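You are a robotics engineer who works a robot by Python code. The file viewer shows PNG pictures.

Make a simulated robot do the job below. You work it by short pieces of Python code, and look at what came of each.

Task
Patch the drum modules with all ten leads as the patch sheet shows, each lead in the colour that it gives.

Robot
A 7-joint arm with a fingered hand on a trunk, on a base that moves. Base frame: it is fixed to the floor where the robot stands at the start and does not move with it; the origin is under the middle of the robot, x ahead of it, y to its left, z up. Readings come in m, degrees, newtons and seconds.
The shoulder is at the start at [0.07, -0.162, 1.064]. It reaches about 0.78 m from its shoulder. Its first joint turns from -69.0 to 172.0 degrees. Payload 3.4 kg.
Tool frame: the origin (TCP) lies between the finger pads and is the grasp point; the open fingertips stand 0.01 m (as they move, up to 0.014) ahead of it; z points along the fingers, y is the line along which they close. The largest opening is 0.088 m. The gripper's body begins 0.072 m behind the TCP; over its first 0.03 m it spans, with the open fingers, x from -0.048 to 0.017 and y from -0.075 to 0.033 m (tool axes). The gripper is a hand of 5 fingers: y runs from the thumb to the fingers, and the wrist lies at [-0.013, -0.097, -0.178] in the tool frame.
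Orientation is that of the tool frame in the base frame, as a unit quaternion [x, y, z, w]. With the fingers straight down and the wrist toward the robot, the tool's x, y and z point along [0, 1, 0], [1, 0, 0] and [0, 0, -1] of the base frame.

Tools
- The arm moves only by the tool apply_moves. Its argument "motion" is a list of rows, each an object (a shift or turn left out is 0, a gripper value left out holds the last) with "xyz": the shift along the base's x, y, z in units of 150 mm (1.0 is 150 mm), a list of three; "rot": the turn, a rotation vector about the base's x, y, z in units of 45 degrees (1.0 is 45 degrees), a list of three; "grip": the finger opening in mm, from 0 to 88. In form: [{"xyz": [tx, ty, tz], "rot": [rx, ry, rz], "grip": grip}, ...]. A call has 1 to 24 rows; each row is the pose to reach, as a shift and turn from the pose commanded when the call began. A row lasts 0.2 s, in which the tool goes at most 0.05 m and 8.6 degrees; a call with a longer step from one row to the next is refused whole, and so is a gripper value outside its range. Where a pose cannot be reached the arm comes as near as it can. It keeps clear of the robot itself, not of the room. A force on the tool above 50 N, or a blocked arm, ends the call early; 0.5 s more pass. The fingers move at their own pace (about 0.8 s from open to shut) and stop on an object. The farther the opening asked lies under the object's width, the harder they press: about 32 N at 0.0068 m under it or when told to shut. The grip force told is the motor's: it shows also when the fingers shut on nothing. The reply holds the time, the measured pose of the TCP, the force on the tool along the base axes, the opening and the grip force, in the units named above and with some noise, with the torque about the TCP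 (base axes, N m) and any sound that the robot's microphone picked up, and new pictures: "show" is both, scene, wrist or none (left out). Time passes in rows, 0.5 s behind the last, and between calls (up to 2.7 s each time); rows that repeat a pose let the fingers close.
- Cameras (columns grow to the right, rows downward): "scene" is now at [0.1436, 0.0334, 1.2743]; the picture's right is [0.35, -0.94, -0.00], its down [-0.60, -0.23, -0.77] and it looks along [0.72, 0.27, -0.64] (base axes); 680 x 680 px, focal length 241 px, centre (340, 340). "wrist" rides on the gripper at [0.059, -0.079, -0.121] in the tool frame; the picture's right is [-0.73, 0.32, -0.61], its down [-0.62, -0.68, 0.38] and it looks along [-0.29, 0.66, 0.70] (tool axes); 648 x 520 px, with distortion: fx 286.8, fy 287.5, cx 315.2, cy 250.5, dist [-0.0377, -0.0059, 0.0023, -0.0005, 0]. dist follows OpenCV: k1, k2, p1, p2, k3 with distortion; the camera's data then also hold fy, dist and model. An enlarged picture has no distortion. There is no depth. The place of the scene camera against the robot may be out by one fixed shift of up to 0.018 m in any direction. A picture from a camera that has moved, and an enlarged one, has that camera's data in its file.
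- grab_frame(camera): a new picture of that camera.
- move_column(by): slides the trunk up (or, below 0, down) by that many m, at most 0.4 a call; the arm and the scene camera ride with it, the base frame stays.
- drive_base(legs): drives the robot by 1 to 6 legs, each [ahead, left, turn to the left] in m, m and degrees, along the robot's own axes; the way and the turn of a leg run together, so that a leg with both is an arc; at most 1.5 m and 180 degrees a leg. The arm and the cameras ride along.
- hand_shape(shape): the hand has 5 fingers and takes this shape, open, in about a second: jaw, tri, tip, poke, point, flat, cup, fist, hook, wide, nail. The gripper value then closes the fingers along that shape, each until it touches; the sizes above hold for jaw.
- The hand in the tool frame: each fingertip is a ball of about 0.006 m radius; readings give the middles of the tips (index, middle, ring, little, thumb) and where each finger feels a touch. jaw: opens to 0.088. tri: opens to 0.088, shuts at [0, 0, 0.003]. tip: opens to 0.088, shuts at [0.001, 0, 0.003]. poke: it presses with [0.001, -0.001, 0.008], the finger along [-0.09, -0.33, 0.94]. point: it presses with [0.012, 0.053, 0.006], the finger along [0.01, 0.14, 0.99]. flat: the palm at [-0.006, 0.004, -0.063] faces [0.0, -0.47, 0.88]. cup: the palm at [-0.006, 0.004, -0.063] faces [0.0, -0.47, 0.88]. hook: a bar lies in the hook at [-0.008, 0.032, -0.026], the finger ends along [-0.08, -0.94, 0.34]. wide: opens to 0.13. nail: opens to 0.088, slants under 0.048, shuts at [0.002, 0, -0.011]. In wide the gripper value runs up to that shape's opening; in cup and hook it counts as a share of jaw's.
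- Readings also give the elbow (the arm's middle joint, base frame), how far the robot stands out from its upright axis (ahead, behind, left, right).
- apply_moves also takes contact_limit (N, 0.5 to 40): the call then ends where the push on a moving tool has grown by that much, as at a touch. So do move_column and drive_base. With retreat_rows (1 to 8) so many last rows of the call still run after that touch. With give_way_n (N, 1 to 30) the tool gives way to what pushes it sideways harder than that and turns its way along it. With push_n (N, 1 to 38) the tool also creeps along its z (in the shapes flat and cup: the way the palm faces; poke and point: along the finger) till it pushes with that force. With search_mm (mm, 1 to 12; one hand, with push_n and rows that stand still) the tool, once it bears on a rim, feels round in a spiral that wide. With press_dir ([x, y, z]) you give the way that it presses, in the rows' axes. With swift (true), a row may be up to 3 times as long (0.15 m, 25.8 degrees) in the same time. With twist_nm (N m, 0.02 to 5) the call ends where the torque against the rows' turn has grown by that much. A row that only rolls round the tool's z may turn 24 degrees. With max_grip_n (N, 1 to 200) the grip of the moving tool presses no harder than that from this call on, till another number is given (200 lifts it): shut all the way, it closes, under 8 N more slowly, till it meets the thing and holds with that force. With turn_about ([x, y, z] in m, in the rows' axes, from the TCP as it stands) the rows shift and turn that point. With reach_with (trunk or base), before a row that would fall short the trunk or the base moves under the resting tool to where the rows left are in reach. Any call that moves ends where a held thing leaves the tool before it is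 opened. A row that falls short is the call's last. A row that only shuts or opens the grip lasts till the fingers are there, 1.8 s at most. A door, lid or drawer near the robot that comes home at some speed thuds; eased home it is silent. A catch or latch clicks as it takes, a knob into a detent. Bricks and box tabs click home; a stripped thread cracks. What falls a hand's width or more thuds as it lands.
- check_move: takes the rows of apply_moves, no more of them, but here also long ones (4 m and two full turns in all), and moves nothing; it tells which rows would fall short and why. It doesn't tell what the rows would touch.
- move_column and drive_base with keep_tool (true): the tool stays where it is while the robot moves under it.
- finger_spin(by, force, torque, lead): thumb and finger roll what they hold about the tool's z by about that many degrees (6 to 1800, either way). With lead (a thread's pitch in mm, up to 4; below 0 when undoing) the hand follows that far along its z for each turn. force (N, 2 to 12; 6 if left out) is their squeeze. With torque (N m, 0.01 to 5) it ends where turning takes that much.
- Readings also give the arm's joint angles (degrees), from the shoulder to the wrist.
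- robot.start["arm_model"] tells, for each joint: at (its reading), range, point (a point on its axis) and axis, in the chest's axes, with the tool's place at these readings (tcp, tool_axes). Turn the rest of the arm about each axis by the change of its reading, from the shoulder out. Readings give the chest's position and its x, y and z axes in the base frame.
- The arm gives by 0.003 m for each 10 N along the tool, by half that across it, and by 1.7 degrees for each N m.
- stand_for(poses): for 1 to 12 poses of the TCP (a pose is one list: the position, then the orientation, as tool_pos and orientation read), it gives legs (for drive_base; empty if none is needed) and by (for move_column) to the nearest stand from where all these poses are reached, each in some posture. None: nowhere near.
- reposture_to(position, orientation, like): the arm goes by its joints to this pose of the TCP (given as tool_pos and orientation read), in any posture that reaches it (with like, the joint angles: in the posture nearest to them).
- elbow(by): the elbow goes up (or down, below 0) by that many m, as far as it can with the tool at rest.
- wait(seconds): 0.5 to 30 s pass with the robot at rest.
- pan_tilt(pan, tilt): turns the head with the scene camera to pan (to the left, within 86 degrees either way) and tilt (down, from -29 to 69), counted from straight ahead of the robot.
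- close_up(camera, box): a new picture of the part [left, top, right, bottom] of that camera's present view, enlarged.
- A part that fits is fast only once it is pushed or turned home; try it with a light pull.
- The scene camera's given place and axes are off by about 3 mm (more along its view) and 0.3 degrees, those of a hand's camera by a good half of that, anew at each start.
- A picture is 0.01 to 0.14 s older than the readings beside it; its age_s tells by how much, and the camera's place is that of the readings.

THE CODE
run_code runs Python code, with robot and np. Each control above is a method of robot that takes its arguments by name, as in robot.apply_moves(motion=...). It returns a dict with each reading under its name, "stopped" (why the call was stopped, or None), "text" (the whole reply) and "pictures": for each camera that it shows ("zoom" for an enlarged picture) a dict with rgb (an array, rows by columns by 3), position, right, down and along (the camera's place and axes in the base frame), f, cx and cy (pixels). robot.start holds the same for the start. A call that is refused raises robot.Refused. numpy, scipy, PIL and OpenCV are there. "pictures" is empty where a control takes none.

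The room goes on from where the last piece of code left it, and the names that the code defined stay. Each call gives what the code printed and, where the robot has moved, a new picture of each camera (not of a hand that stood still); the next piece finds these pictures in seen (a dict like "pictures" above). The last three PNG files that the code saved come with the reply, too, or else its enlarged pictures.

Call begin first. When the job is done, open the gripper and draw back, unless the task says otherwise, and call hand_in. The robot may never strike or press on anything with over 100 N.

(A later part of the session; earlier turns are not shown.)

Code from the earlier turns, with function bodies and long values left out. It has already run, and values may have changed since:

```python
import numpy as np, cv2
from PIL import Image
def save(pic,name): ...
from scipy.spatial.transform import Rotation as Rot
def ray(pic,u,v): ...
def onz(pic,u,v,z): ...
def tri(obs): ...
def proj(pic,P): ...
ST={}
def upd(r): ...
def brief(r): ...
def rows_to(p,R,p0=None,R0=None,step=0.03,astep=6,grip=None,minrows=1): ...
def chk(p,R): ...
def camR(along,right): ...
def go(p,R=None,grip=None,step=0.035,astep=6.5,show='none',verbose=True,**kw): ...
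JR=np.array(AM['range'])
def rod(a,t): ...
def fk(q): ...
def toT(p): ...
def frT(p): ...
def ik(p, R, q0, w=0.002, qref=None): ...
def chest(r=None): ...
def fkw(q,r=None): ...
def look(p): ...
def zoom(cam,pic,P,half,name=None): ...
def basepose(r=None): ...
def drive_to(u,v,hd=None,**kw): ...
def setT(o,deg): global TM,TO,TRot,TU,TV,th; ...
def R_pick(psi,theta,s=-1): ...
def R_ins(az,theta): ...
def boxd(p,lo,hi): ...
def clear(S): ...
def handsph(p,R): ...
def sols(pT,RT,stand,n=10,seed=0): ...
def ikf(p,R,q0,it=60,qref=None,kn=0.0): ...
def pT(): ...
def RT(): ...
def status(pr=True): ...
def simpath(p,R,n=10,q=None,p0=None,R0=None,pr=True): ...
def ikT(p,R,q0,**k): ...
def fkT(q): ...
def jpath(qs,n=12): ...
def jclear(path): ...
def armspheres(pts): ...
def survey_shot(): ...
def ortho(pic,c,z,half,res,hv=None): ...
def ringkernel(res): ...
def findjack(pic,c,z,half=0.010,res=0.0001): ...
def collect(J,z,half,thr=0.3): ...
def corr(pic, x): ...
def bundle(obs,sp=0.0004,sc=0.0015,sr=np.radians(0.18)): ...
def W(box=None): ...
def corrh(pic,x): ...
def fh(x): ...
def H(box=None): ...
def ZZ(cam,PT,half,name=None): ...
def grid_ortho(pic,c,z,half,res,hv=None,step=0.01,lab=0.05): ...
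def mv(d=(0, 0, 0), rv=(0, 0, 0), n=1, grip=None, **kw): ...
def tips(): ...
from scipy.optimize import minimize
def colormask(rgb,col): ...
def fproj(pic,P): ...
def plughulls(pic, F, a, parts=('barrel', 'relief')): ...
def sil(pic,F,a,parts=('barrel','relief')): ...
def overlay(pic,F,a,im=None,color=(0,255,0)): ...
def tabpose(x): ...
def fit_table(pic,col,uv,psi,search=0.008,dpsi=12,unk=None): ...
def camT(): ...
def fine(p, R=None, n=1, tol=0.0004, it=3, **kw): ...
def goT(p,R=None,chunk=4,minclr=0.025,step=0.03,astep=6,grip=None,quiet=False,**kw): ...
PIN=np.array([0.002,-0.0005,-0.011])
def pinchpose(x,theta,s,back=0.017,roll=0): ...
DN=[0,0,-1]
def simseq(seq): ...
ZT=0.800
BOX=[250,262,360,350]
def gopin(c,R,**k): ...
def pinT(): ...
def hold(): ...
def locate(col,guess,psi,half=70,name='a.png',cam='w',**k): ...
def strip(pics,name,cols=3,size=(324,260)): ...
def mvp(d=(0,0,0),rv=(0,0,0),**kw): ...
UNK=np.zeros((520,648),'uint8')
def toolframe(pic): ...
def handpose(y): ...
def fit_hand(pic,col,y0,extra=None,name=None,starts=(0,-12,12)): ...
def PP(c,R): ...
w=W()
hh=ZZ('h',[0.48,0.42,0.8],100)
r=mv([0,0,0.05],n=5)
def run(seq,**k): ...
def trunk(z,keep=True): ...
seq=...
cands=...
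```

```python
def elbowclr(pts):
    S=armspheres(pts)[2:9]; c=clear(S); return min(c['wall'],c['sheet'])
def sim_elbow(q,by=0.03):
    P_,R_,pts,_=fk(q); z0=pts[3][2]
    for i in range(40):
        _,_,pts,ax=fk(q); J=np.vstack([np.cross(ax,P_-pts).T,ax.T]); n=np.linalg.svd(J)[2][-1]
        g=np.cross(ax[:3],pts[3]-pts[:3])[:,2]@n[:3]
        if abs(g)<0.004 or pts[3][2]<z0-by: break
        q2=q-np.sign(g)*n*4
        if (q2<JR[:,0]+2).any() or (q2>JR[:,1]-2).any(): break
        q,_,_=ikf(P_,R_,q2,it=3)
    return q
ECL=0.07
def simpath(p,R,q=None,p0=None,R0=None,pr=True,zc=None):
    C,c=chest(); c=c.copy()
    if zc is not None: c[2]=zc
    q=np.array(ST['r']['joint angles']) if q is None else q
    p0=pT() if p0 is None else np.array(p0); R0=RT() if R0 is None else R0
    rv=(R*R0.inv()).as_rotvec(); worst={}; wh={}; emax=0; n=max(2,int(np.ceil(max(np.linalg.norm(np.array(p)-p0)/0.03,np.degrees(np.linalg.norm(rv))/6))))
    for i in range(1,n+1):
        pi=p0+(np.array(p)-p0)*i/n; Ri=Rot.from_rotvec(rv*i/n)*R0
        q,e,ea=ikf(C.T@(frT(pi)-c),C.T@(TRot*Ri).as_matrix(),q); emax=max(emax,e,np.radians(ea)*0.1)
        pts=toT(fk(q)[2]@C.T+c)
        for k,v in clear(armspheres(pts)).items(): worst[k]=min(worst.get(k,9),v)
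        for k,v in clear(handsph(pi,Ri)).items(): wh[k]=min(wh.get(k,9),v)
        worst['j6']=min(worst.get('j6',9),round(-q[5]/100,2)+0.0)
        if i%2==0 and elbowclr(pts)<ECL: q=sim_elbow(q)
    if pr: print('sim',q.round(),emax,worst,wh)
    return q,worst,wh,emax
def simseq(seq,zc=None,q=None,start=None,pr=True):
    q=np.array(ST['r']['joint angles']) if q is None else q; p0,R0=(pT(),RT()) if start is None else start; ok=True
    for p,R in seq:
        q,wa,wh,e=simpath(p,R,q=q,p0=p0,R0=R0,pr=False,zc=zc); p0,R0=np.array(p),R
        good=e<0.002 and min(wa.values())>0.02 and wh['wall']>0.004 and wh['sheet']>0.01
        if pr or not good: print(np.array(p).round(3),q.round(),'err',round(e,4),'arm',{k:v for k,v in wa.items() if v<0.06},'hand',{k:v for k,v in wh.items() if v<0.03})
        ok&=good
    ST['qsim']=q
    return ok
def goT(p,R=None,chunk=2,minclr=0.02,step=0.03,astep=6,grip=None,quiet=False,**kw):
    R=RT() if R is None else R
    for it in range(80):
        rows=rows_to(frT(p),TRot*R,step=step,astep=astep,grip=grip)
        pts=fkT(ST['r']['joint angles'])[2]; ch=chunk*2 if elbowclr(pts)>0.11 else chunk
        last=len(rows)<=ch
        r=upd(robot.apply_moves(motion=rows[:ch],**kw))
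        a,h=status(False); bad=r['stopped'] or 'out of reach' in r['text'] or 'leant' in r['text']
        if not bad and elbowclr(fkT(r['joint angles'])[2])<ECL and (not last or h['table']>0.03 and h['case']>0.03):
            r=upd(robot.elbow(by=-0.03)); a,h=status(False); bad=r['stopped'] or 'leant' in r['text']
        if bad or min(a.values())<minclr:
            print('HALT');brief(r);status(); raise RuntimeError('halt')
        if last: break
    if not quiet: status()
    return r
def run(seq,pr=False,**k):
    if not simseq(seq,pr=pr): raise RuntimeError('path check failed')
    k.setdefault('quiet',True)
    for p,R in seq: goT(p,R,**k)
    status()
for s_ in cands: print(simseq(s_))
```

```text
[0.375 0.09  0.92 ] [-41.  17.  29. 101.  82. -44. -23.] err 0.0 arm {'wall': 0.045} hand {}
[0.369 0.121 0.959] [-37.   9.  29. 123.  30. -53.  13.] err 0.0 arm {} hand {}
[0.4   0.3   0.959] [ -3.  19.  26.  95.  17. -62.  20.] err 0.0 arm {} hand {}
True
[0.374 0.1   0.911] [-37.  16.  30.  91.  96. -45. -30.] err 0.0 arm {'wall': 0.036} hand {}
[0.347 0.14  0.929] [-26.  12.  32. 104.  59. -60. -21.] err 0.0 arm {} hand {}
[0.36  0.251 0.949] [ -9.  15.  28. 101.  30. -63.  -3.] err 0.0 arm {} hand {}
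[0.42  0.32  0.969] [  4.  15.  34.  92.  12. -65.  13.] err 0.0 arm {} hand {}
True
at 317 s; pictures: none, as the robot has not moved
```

```python
Rv=R_pick(-87,100,-1)
run(cands[0][:2]+[PP([0.47,0.20,0.95],R_pick(-45,100,-1)),PP([0.525,0.185,0.88],Rv)],pr=True)
x,qv=locate('b',[0.534,0.198],-87)
```

```text
[0.375 0.09  0.92 ] [-41.  17.  29. 101.  82. -44. -23.] err 0.0 arm {'wall': 0.045} hand {}
[0.369 0.121 0.959] [-37.   9.  29. 123.  30. -53.  13.] err 0.0 arm {} hand {}
[0.47  0.2   0.939] [-13.   2.  42. 108.  -1. -63.  35.] err 0.0 arm {} hand {}
[0.526 0.185 0.869] [  5.  -4.  57.  86. -35. -58.  67.] err 0.0 arm {} hand {}
TCP [0.5261 0.1845 0.87  ] elbow [ 0.3759 -0.1149  1.0984] J [ -9.   8.  34.  87. -24. -69.  88.] 
   arm {'wall': 0.14, 'table': 0.199, 'case': 0.155, 'sheet': 0.145, 'lamp': 0.241} hand {'wall': 0.05, 'table': 0.062, 'case': 0.102, 'sheet': 0.175, 'lamp': 0.602}
plug [  0.5365   0.1979 -84.3562] fit 0.91
at 330 s; pictures: scene, wrist, a.png
```

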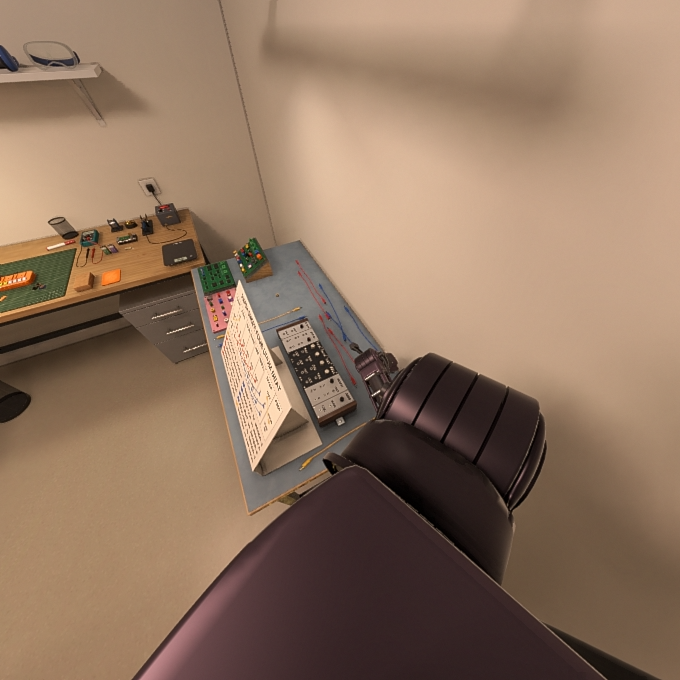

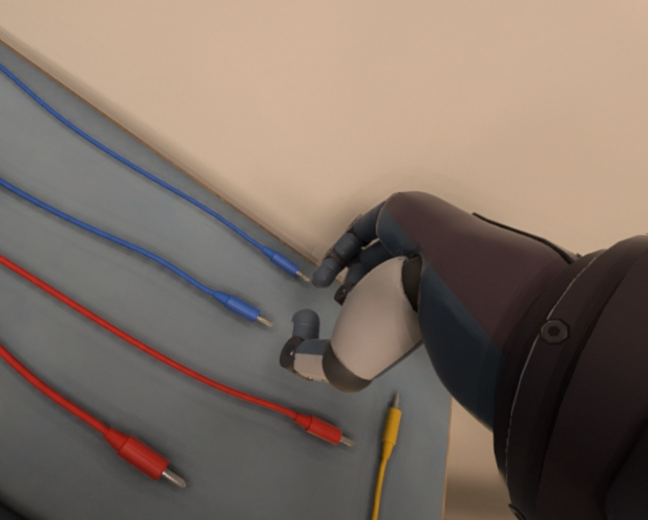

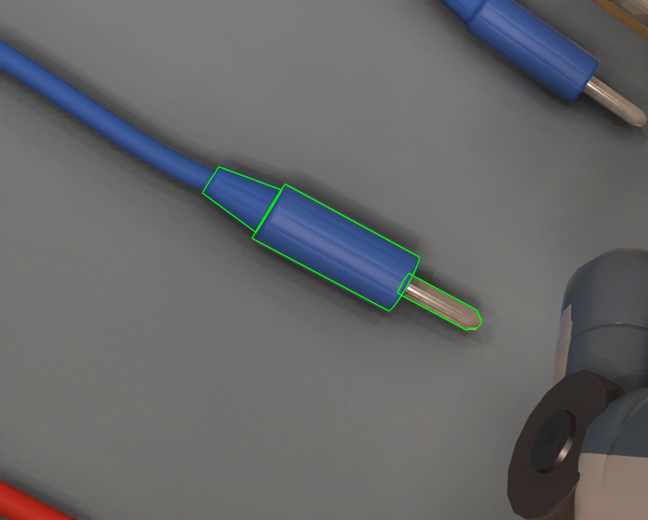

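```python
def touches(r=None):
    r=r or ST['r']; t=[l for l in r['text'].split('\n') if l.startswith('touch')]
    return t[0] if t else 'none'
def camP():
    pc,Rc=camT(); return pc+Rc.apply(PIN)
def pick(x,theta,s,col,back=0.016,roll=0,force=8,lift=0.016,opening=17,hover=0.03,press=4):
    pp,Rp=pinchpose(x,theta,s,back=back,roll=roll)
    if abs(ST['r']['grip_width']*1000-opening)>3: mv(grip=opening,max_grip_n=5)
    run([(pp+[0,0,hover],Rp)]); assert simseq([(pp-[0,0,0.004],Rp)],pr=False)
    fine(pp+[0,0,0.011],Rp,contact_limit=4,it=2)
    d=pp-camT()[0]
    r=mv([d[0],d[1],d[2]-0.004],n=8,contact_limit=2)
    r=mv(n=4,push_n=press,press_dir=DN); c=camP(); e=c-(pp+Rp.apply(PIN))
    print('down: err mm',(e*1000).round(1),'F',r['force'],touches())
    pics=[W(BOX)]
    if e[2]>0.0025 or np.hypot(*e[:2])>0.004:
        mv([0,0,0.02],n=3); strip(pics,'pick.png'); raise RuntimeError('not down on the table')
    r=mv(grip=0,n=6,max_grip_n=5,push_n=press,press_dir=DN); hold(); pics.append(W(BOX))
    if force>5: r=mv(grip=0,n=6,max_grip_n=force,push_n=2,press_dir=DN)
    r=mv([0,0,lift],n=max(2,int(lift/0.008))); hold(); pic=W(BOX)
    y,im=fit_hand(pic,col,[-s*theta,0,back,0.002,-0.0012]); print('in hand',(y*[1,1,1000,1000,1000]).round(1),r['stopped'])
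    strip(pics+[im],'pick.png'); ST['y']=y; ST['col']=col
    if r['stopped'] or r['grip_width']<0.001: raise RuntimeError('lost')
    return y
y=pick(x,92,-1,'b',force=10)
```

```text
TCP [0.5365 0.2148 0.8246] elbow [ 0.3828 -0.0487  1.1075] J [  2.  15.  31.  63. -27. -64.  88.] 
   arm {'wall': 0.13, 'table': 0.157, 'case': 0.115, 'sheet': 0.132, 'lamp': 0.242} hand {'wall': 0.04, 'table': 0.017, 'case': 0.088, 'sheet': 0.185, 'lamp': 0.643}
down: err mm [-0.3 -1.6  0. ] F [0.5, -0.3, 5.6] touch: [[0.0055, 0.0111, -0.0054], -, -, -, [-0.0008, -0.0111, -0.005]]
grip 0.0071 4.0 [0.0036, 0.0067, -0.0108] [0.0016, -0.0107, -0.0124] ['touch: [[0.0038, 0.006, -0.0081], -, -, -, [0.002, -0.0073, -0.0107]]']
grip 0.0046 10.6 [0.0044, 0.0059, -0.0116] [0.0026, -0.0114, -0.0124] ['touch: [[0.0031, 0.0036, -0.0094], -, -, -, [0.0017, -0.0057, -0.0111]]']
in hand [98.1  1.1 14.8  2.4 -1.3] None
at 340 s; pictures: scene, wrist, pick.png
```

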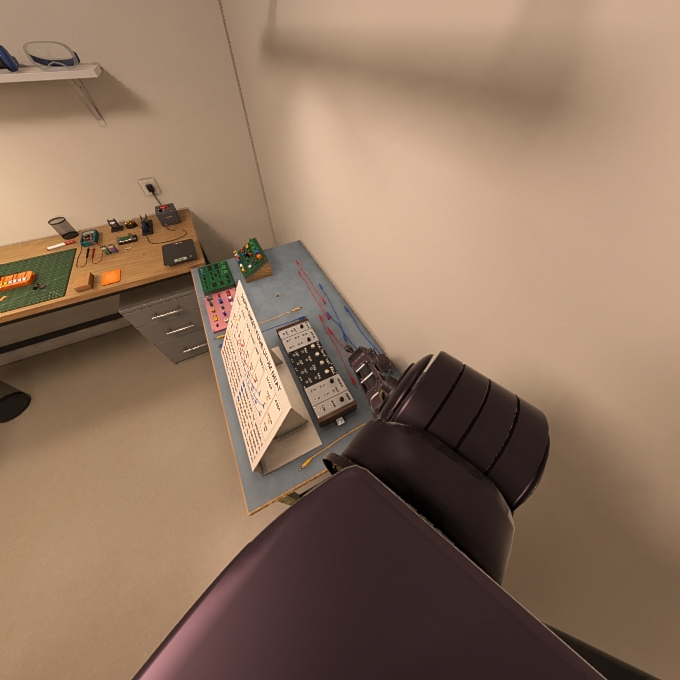

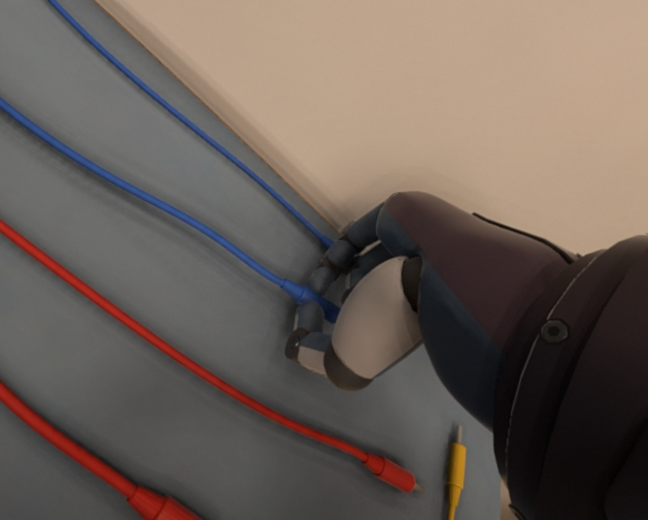

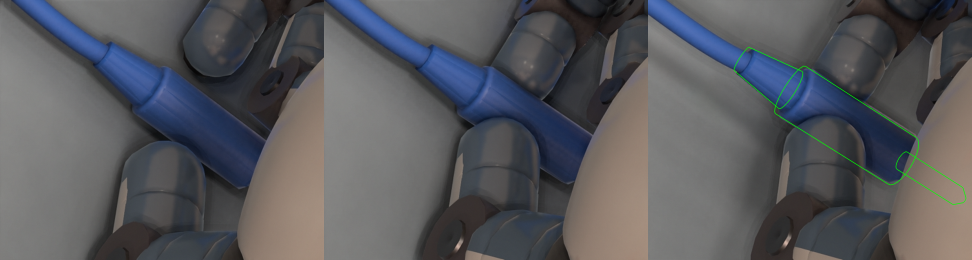

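```python
Rv=RT()
run([PP([0.545,0.15,0.87],Rv),PP([0.54,0.06,0.86],Rv)],step=0.015); hold()
hh=ZZ('h',[0.48,0.35,0.8],80,'a.png')
```

```text
TCP [0.5409 0.0591 0.8468] elbow [ 0.3776 -0.2103  1.114 ] J [-25.   2.  37.  96. -21. -66.  84.] 
   arm {'wall': 0.125, 'table': 0.182, 'case': 0.169, 'sheet': 0.188, 'lamp': 0.241} hand {'wall': 0.036, 'table': 0.039, 'case': 0.123, 'sheet': 0.193, 'lamp': 0.621}
grip 0.0043 9.5 [0.0044, 0.0059, -0.0116] [0.0031, -0.0097, -0.0127] ['touch: [[0.0031, 0.0027, -0.0101], -, -, -, [0.0033, -0.0065, -0.0111]]']
at 345 s; pictures: scene, wrist, a.png
```

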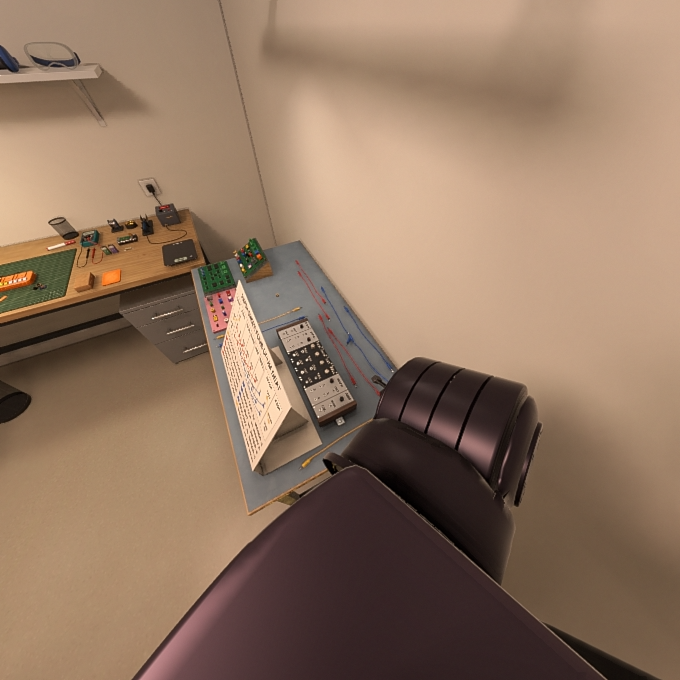

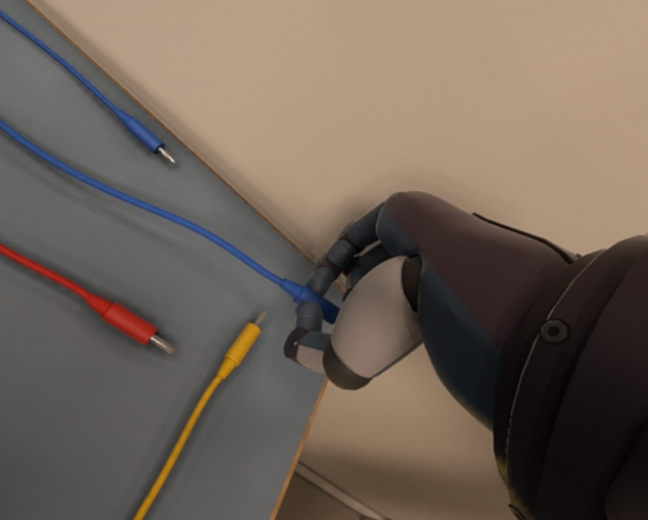

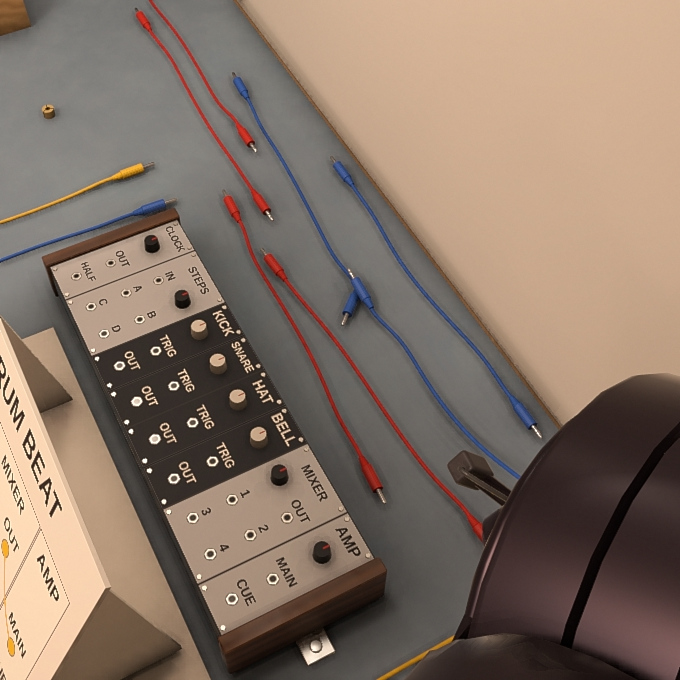

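```python
def place(c,R,opening=17,up=0.03):
    run([PP([c[0],c[1],0.822],R)],step=0.015,astep=4)
    r=mv([0,0,-0.019],n=8,contact_limit=1.5)
    r=mv(grip=opening,n=2,max_grip_n=5); r=mv([0,0,up],n=3)
run([PP([0.54,-0.025,0.86],Rv),PP([0.48,-0.01,0.85],R_pick(-105,95,-1))],step=0.012); hold()
hh=ZZ('h',[0.48,0.3,0.8],80,'a.png')
```

```text
TCP [ 0.4804 -0.011   0.8373] elbow [ 0.3874 -0.2499  1.1325] J [-34.   2.  19. 101. -24. -81. 120.] 
   arm {'wall': 0.16, 'table': 0.171, 'case': 0.18, 'sheet': 0.142, 'lamp': 0.241} hand {'wall': 0.097, 'table': 0.03, 'case': 0.125, 'sheet': 0.142, 'lamp': 0.632}
grip 0.0043 10.0 [0.0044, 0.0059, -0.0116] [0.0031, -0.0097, -0.0127] ['touch: [[0.0031, 0.0029, -0.0097], -, -, -, [0.0031, -0.0056, -0.011]]']
at 351 s; pictures: scene, wrist, a.png
```

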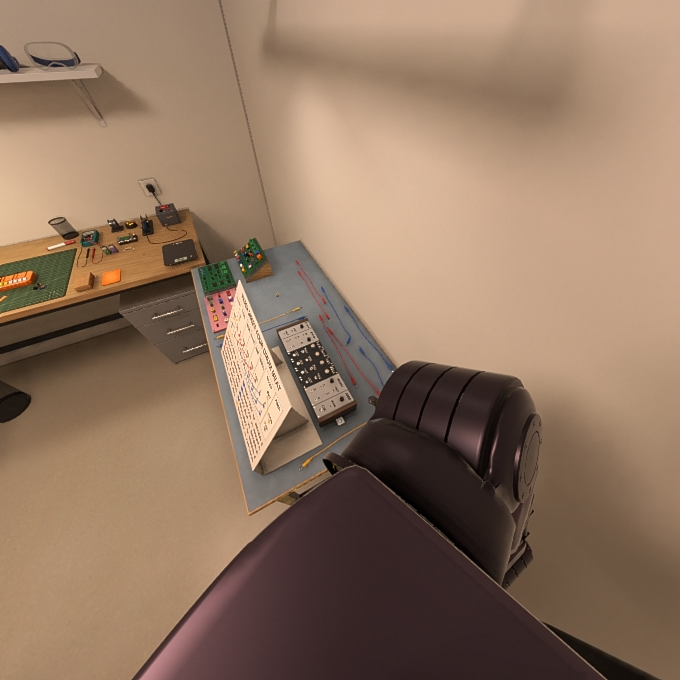

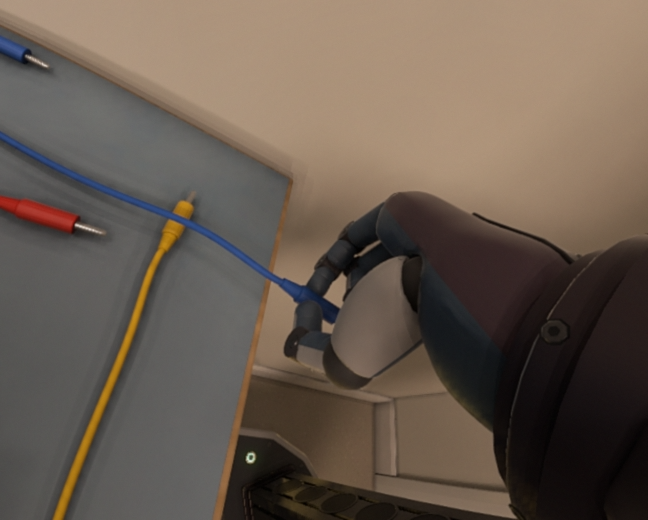

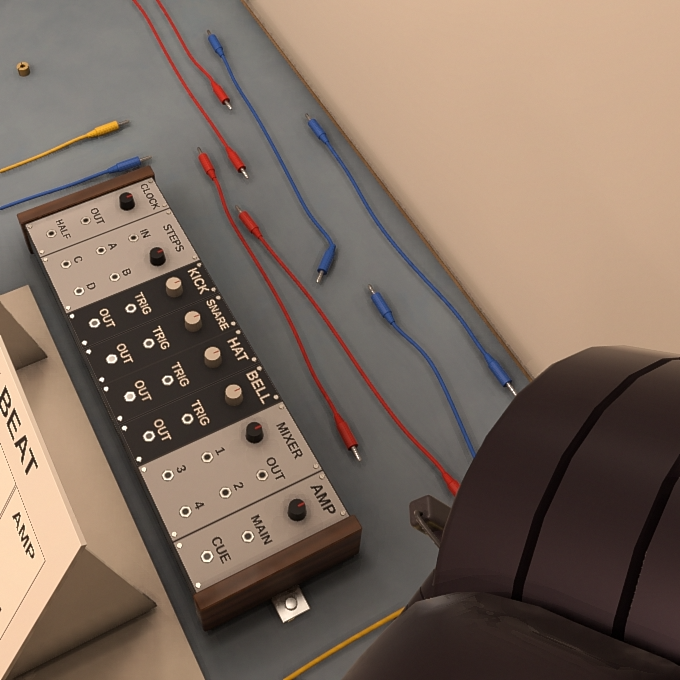

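```python
Rl=R_pick(-105,108,-1)
run([PP([0.43,0.03,0.85],Rl)],step=0.012)
place([0.405,0.045],Rl); brief(ST['r']); save(W(),'b.png')
Rp=R_pick(92,64,+1)
run([PP([0.44,0.10,0.90],R_pick(92,75,+1)),PP([0.51,0.27,0.87],Rp)],pr=True)
x,qv=locate('b',[0.525,0.335],95,search=0.016)
```

```text
TCP [0.4307 0.031  0.8382] elbow [ 0.3766 -0.2386  1.1244] J [-31.   2.   8. 100. -35. -79. 138.] 
   arm {'wall': 0.17, 'table': 0.161, 'case': 0.17, 'sheet': 0.09, 'lamp': 0.241} hand {'wall': 0.149, 'table': 0.03, 'case': 0.091, 'sheet': 0.089, 'lamp': 0.642}
TCP [0.4053 0.0467 0.8116] elbow [ 0.3606 -0.2103  1.1105] J [-25.   2.   5.  91. -37. -79. 141.] 
   arm {'wall': 0.186, 'table': 0.134, 'case': 0.138, 'sheet': 0.059, 'lamp': 0.241} hand {'wall': 0.175, 'table': 0.004, 'case': 0.075, 'sheet': 0.058, 'lamp': 0.668}
t 358.8 pos [0.7782, -0.0314, 0.8267] q [0.747, 0.646, 0.117, -0.1] F [0.1, 0.8, 0.3] T [0.0, -0.01, 0.01] grip 0.0179 0.1 stop None J [-26.4, 0.7, 6.1, 95.1, -36.9, -80.5, 139.1]
  EXTRA ["joints allow a turn about the tool's z of: [0.0, -250.0]", 'stops so far: 1, the hardest at 54 N']
[0.44  0.101 0.889] [-29.  10.  10. 108. -26. -81. 116.] err 0.0 arm {} hand {}
[0.51  0.273 0.859] [ -3.  22.  13.  69. -23. -57. 121.] err 0.0 arm {} hand {}
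TCP [0.5088 0.2738 0.8587] elbow [ 0.4079 -0.0641  1.1122] J [ -3.  19.  17.  70. -26. -57. 118.] 
   arm {'wall': 0.139, 'table': 0.169, 'case': 0.124, 'sheet': 0.143, 'lamp': 0.241} hand {'wall': 0.067, 'table': 0.051, 'case': 0.082, 'sheet': 0.156, 'lamp': 0.633}
plug [  0.5424   0.3454 125.8671] fit 0.93
at 363 s; pictures: scene, wrist, b.png, a.png
```

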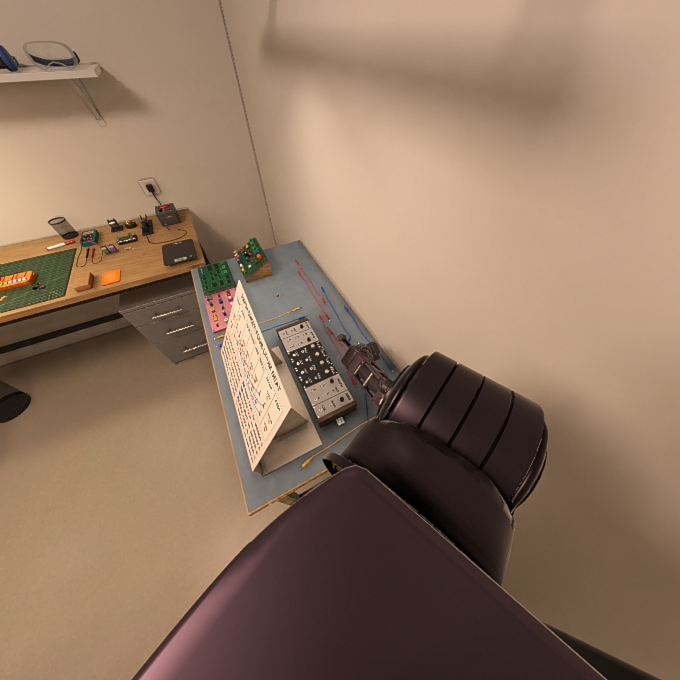

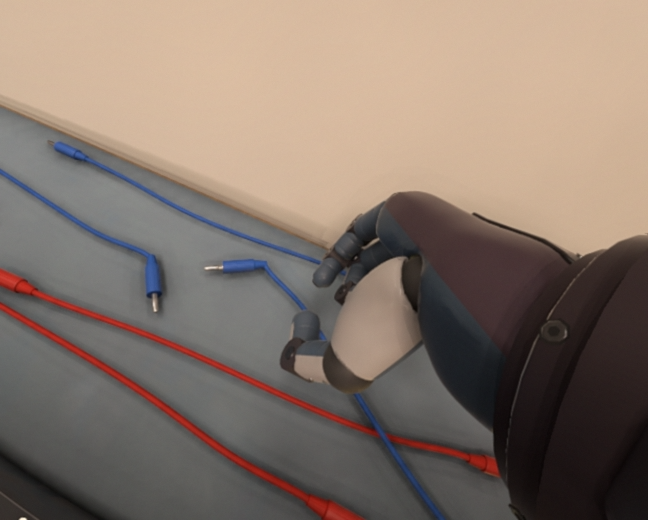

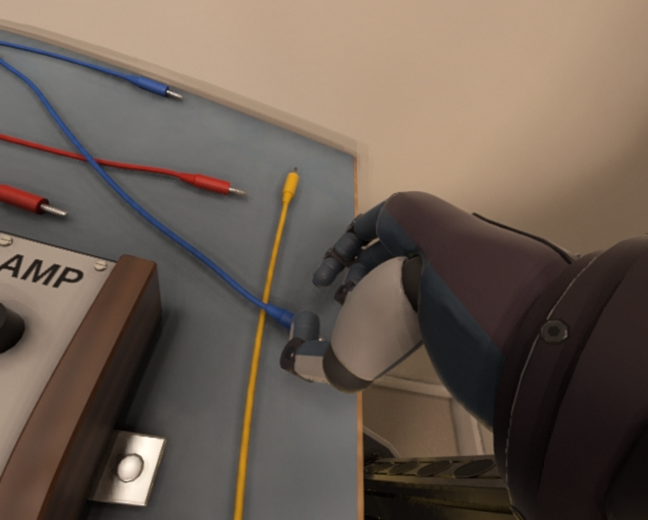

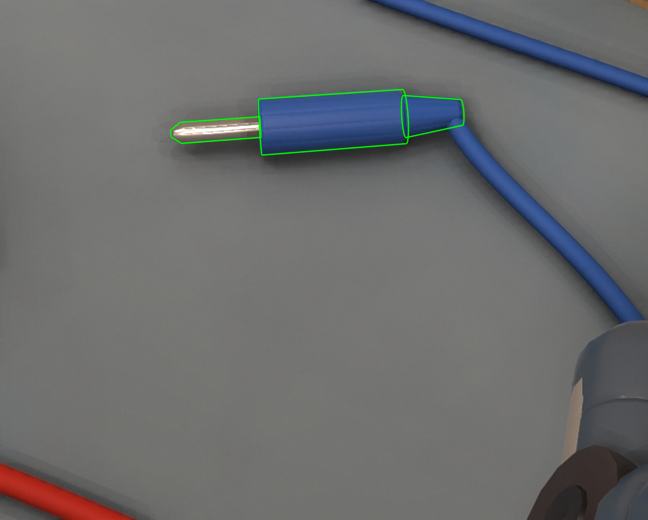

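```python
trunk(1.32)
pp_,Rq=pinchpose(x,90,+1); print(clear(handsph(pp_,Rq)))
y=pick(x,90,+1,'b',force=5)
place([0.522,0.325],R_pick(92,90,+1))
run([PP([0.505,0.28,0.86],Rp)])
x,qv=locate('b',[0.522,0.341],92)
```

```text
TCP [0.5086 0.2733 0.8592] elbow [ 0.4299 -0.0809  1.0363] J [ -8.  22.  20.  92. -18. -73. 109.] 
   arm {'wall': 0.117, 'table': 0.169, 'case': 0.124, 'sheet': 0.154, 'lamp': 0.317} hand {'wall': 0.067, 'table': 0.051, 'case': 0.082, 'sheet': 0.156, 'lamp': 0.633}
{'wall': 0.011, 'table': -0.006, 'case': 0.071, 'sheet': 0.217, 'lamp': 0.672}
TCP [0.5528 0.3333 0.8256] elbow [0.4668 0.0168 1.0868] J [  8.  39.   5.  59.   3. -58.  69.] 
   arm {'wall': 0.08, 'table': 0.159, 'case': 0.132, 'sheet': 0.153, 'lamp': 0.318} hand {'wall': 0.012, 'table': 0.018, 'case': 0.098, 'sheet': 0.216, 'lamp': 0.641}
down: err mm [-0.9 -0.5 -1.6] F [-0.3, -0.1, 4.4] touch: [[0.0045, 0.0112, -0.0046], -, -, -, [0.0006, -0.0134, -0.0051]]
grip 0.008 5.2 [0.0039, 0.0078, -0.011] [0.0023, -0.0101, -0.0121] ['touch: [[0.0046, 0.0082, -0.0079], -, -, -, [0.0021, -0.0061, -0.0108]]']
grip 0.0054 4.7 [0.0024, 0.0084, -0.0095] [0.0023, -0.0101, -0.0121] ['touch: [[0.003, 0.0042, -0.01], -, -, -, [0.0027, -0.0063, -0.011]]']
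in hand [-88.7  -1.1  15.1  -1.5  -1.3] None
TCP [0.5229 0.3221 0.8124] elbow [0.4036 0.0603 1.083 ] J [ 22.  30.   7.  46. -13. -75.  96.] 
   arm {'wall': 0.143, 'table': 0.146, 'case': 0.103, 'sheet': 0.108, 'lamp': 0.318} hand {'wall': 0.053, 'table': 0.004, 'case': 0.07, 'sheet': 0.171, 'lamp': 0.654}
TCP [0.505  0.2844 0.8499] elbow [ 0.4295 -0.0706  1.0375] J [ -6.  23.  17.  88. -18. -71. 111.] 
   arm {'wall': 0.117, 'table': 0.16, 'case': 0.114, 'sheet': 0.152, 'lamp': 0.318} hand {'wall': 0.071, 'table': 0.042, 'case': 0.075, 'sheet': 0.154, 'lamp': 0.641}
plug [ 0.5216  0.3412 95.2092] fit 0.91
at 387 s; pictures: scene, wrist, pick.png, a.png
```

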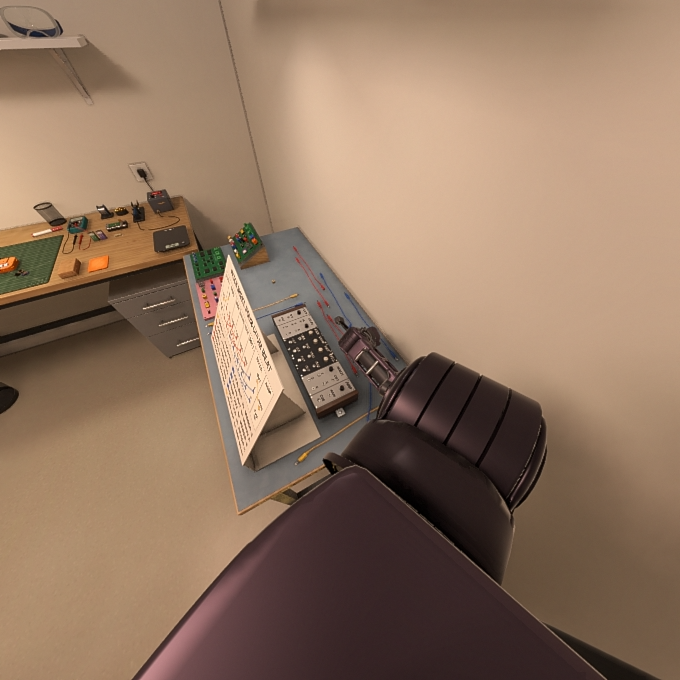

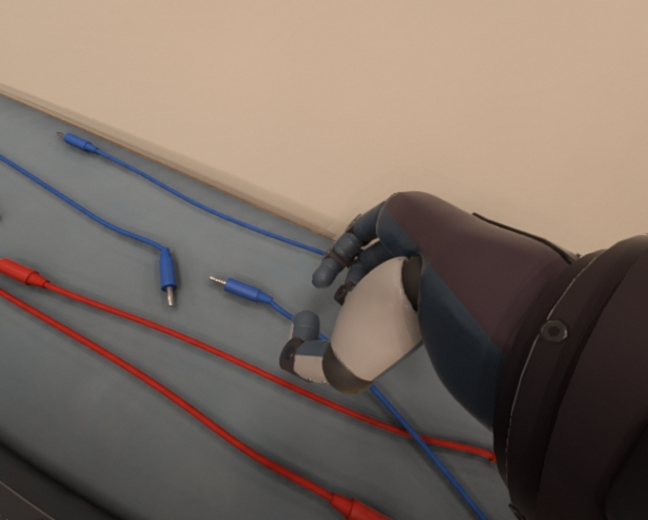

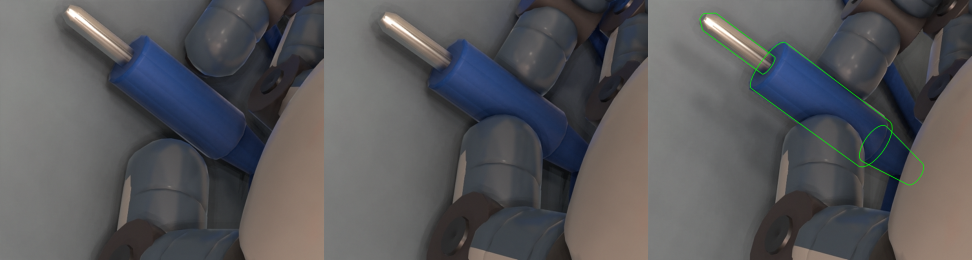

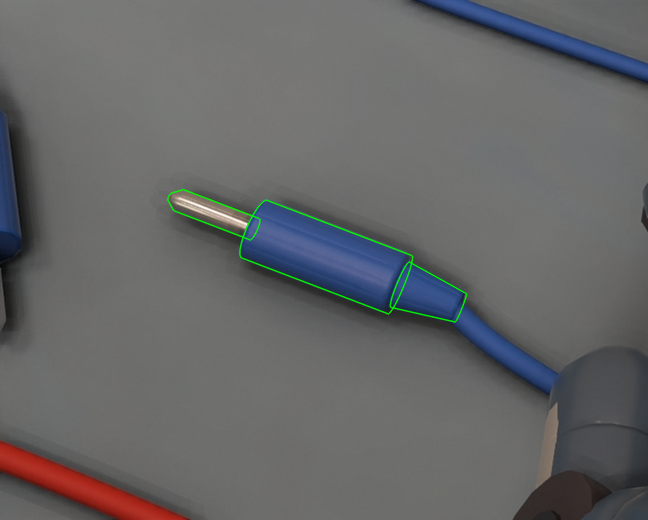

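```python
def fit_hand(pic,col,y0,name=None,starts=(0,-12,12)):
    w=(colormask(pic['rgb'],col)*2-1); w=np.where(UNK>0,0,w).astype('float32'); pt,Rt=toolframe(pic)
    S=np.array([4,3,0.001,0.0007,0.0007]); sg=np.sign(y0[0])
    def sc(y):
        F,a=handpose(y); Fw,aw=pt+Rt.apply(F),Rt.apply(a)
        s=-float(cv2.sumElems(w*sil(pic,Fw,aw))[0])/255
        return s+150*((y[1]/4)**2+((y[4]+0.0012)/0.0008)**2+((y[3]-sg*0.0025)/0.002)**2)
    best=None
    for dt in starts:
        x0=np.array(y0,float)+[dt,0,0,0,0]; x0[3]=sg*abs(x0[3])
        o=minimize(lambda y:sc(x0+y*S),np.zeros(5),method='Nelder-Mead',options=dict(initial_simplex=np.vstack([np.zeros(5),1.5*np.eye(5)]),xatol=0.04,fatol=2,maxfev=500))
        if best is None or o.fun<best[0]: best=(o.fun,x0+o.x*S)
    y=best[1]; F,a=handpose(y); im=overlay(pic,pt+Rt.apply(F),Rt.apply(a))
    if name: Image.fromarray(im).save(name)
    return y,im
y=pick(x,64,+1,'b',force=8,back=0.017)
```

```text
TCP [0.5232 0.3262 0.8243] elbow [ 0.4272 -0.0262  1.0476] J [  2.  26.  15.  70. -17. -60. 110.] 
   arm {'wall': 0.12, 'table': 0.134, 'case': 0.092, 'sheet': 0.146, 'lamp': 0.318} hand {'wall': 0.051, 'table': 0.016, 'case': 0.07, 'sheet': 0.177, 'lamp': 0.666}
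down: err mm [-1.8 -0.3  0.7] F [0.1, -0.2, 4.5] touch: [-, -, -, -, [-0.0012, -0.0153, -0.0046]]
grip 0.0061 5.2 [0.004, 0.007, -0.0115] [0.0032, -0.012, -0.0119] ['touch: [[0.0024, 0.005, -0.0095], -, -, -, [0.001, -0.0079, -0.0096]]']
grip 0.0045 3.6 [0.0031, 0.0077, -0.0096] [0.0021, -0.0108, -0.0128] ['touch: [[0.0016, 0.0029, -0.0086], -, -, -, [0.0021, -0.0055, -0.0095]]']
in hand [-60.3  -0.2  16.8  -3.3  -1.1] None
at 397 s; pictures: scene, wrist, pick.png
```

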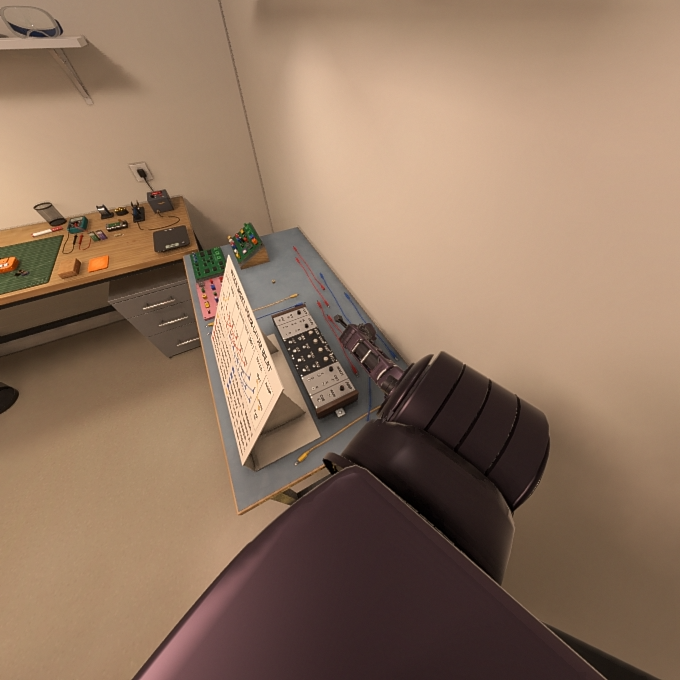

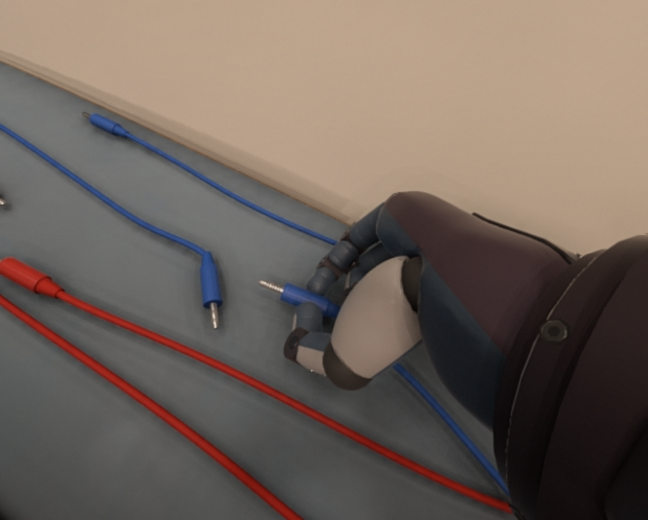

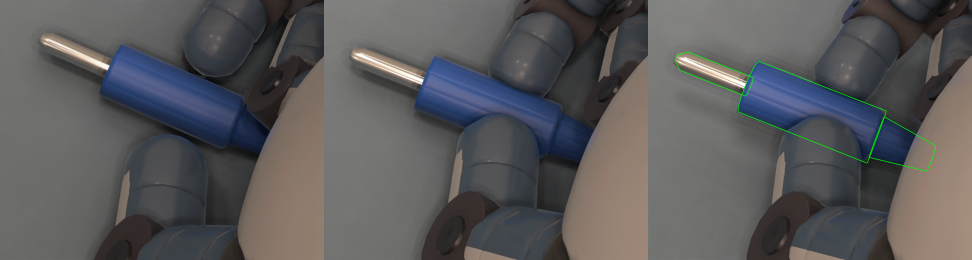

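```python
ims=[]
for g in (10,14):
    r=mv(grip=0,n=8,max_grip_n=g)
    if not r['stopped']: r=upd(robot.wait(seconds=2))
    y,im=fit_hand(W(BOX),'b',y); print(g,(y*[1,1,1000,1000,1000]).round(1),r['stopped']); hold(); ims.append(im)
    if r['stopped'] or r['grip_width']<0.0005: break
strip(ims,'a.png',2,(648,520))
```

```text
10 [-58.7  -0.3  16.9  -3.1  -1. ] None
grip 0.0045 4.7 [0.0031, 0.0077, -0.0096] [0.0029, -0.0109, -0.0123] ['touch: [[0.0033, 0.0036, -0.0096], -, -, -, [0.0015, -0.006, -0.01]]']
14 [-61.8   1.   17.3  -3.5  -1.1] None
grip 0.0037 7.1 [0.0031, 0.0077, -0.0096] [0.0027, -0.0105, -0.011] ['touch: [[0.0025, 0.0027, -0.0092], -, -, -, [0.0032, -0.0057, -0.009]]']
at 404 s; pictures: scene, wrist, a.png
```

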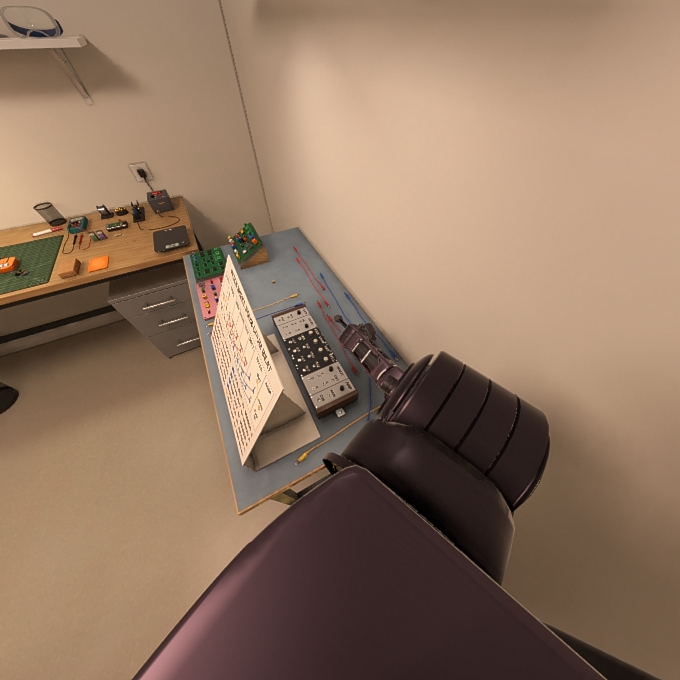

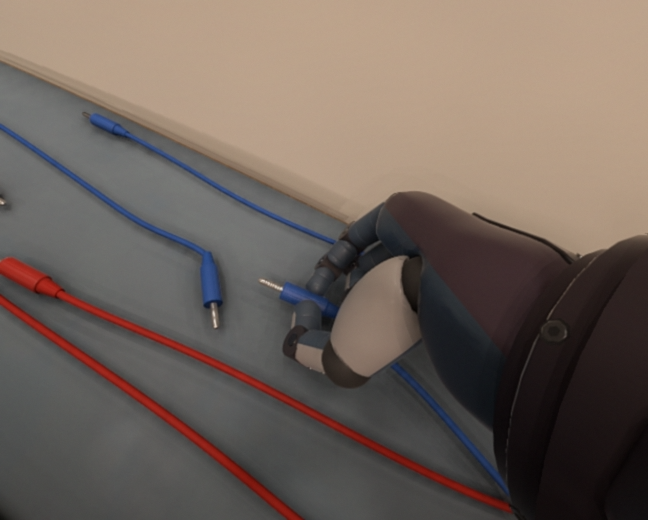

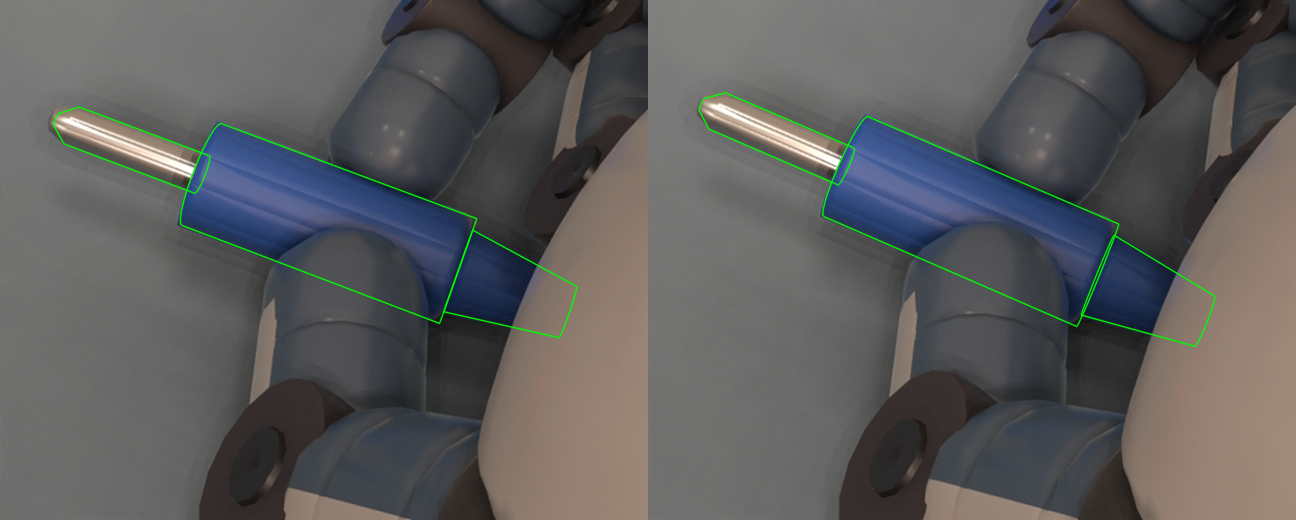

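```python
def inhand(tag='',ims=None):
    y,im=fit_hand(W(BOX),ST['col'],ST['y'],starts=(0,10,-10)); ST['y']=y; r=ST['r']
    print(tag,'hand',(y*[1,1,1000,1000,1000]).round(1),'grip',r['grip_width'],r['grasp_force'],'pinch',pinT().round(3))
    if ims is not None: ims.append(im)
    return y
ST['y']=y; ims=[]
for i in range(2):
    r=upd(robot.wait(seconds=5)); inhand('wait',ims)
for i in range(4):
    r=mv([-0.008,-0.005,0.03],n=4); inhand('up',ims)
    if r['stopped']: brief(r); break
strip(ims,'a.png',3); status()
```

```text
wait hand [-61.8   1.   17.3  -3.5  -1.1] grip 0.0037 6.2 pinch [0.52  0.326 0.823]
wait hand [-61.8   1.   17.3  -3.5  -1.1] grip 0.0037 6.2 pinch [0.52  0.326 0.823]
up hand [-61.3   1.3  17.3  -3.4  -1.2] grip 0.0037 6.0 pinch [0.512 0.32  0.853]
up hand [-61.6   1.2  17.3  -3.4  -1.2] grip 0.0037 6.0 pinch [0.505 0.314 0.882]
up hand [-61.2   1.5  17.3  -3.4  -1.2] grip 0.0037 6.6 pinch [0.496 0.31  0.913]
up hand [-63.    0.9  17.4  -3.3  -1.2] grip 0.0034 6.4 pinch [0.489 0.305 0.942]
TCP [0.4897 0.3083 0.9308] elbow [ 0.3994 -0.0487  1.031 ] J [  0.  18.  26. 100. -19. -81.  92.] 
   arm {'wall': 0.148, 'table': 0.168, 'case': 0.162, 'sheet': 0.13, 'lamp': 0.318} hand {'wall': 0.085, 'table': 0.123, 'case': 0.108, 'sheet': 0.145, 'lamp': 0.561}
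at 421 s; pictures: scene, wrist, a.png
```

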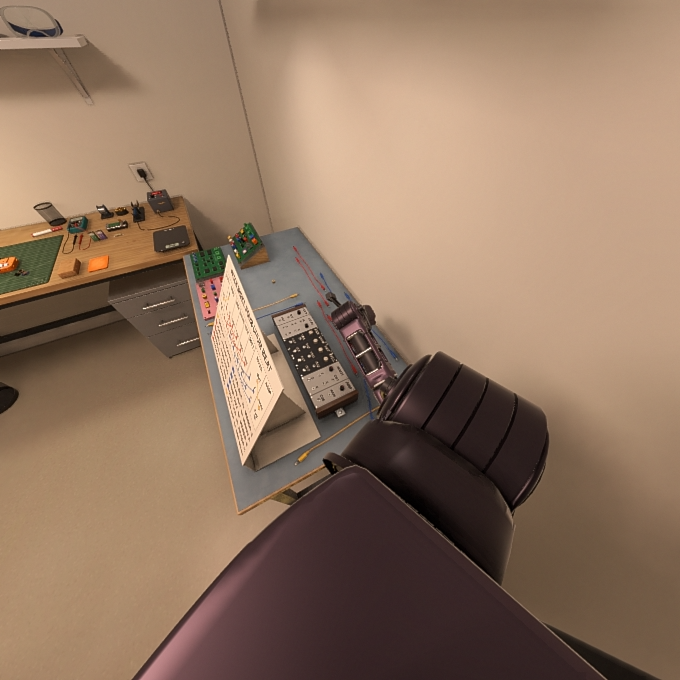

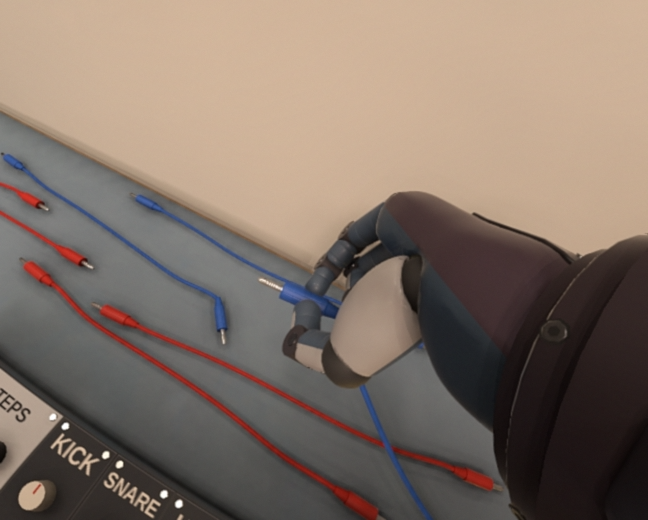

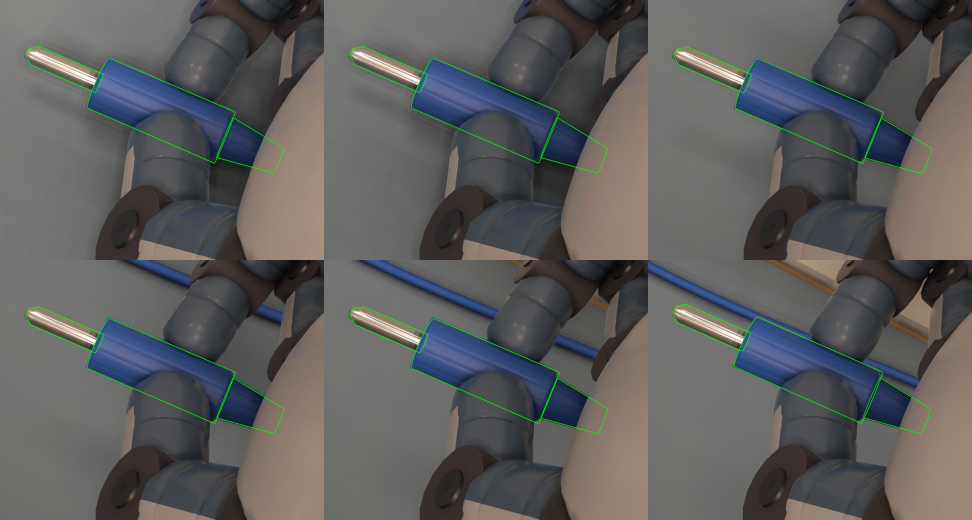

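```python
def R_ins2(az,t): return R_ins(az+180,-t)
seq=[PP([0.47,0.31,0.94],R_pick(125,70,1)),PP([0.45,0.31,0.945],R_pick(165,82,1)),PP([0.41,0.30,0.95],R_pick(210,98,1)),PP([0.37,0.30,0.955],R_pick(255,120,1)),PP([0.33,0.29,0.95],R_pick(285,140,1)),PP([0.30,0.27,0.94],R_ins2(120,62))]
assert simseq(seq)
ims=[]
try:
    for p,R in seq:
        goT(p,R,quiet=True,astep=5,step=0.02); inhand('',ims)
finally:
    strip(ims,'a.png',3); status()
hh=ZZ('h',pinT(),60,'b.png')
```

```text
[0.469 0.312 0.929] [ -7.  28.  23. 101.   4. -72.  71.] err 0.0 arm {} hand {}
[0.451 0.31  0.934] [ -6.  31.  27.  99.  26. -68.  23.] err 0.0 arm {} hand {}
[0.413 0.302 0.939] [ -4.  30.  27. 100.  39. -72. -28.] err 0.0 arm {} hand {}
[0.371 0.307 0.946] [ -3.  27.  28. 100.  55. -72. -83.] err 0.0 arm {} hand {}
[0.327 0.299 0.944] [  -7.   27.   26.   95.   79.  -68. -126.] err 0.0 arm {} hand {}
[0.294 0.279 0.937] [  -6.   25.   25.   88.   91.  -73. -152.] err 0.0 arm {} hand {}
 hand [-62.1   0.7  17.1  -3.6  -1.1] grip 0.0038 6.3 pinch [0.471 0.31  0.939]
 hand [-66.    1.4  17.4  -3.6  -1.3] grip 0.0036 6.3 pinch [0.45  0.31  0.947]
 hand [-65.3   2.1  17.3  -3.7  -1.3] grip 0.0036 6.4 pinch [0.41  0.302 0.95 ]
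 hand [-65.7   0.1  16.6  -4.   -1.6] grip 0.003 6.2 pinch [0.37  0.301 0.954]
 hand [-69.   -1.5  16.6  -4.6  -1.3] grip 0.003 6.4 pinch [0.329 0.29  0.95 ]
 hand [-68.2  -0.4  16.6  -4.7  -1.3] grip 0.003 6.1 pinch [0.301 0.27  0.941]
TCP [0.2949 0.2794 0.9372] elbow [ 0.4596 -0.0664  1.0532] J [  -8.   29.   21.   89.   95.  -68. -152.] 
   arm {'wall': 0.087, 'table': 0.186, 'case': 0.148, 'sheet': 0.17, 'lamp': 0.318} hand {'wall': 0.116, 'table': 0.123, 'case': 0.084, 'sheet': 0.063, 'lamp': 0.613}
at 450 s; pictures: scene, wrist, a.png, b.png
```

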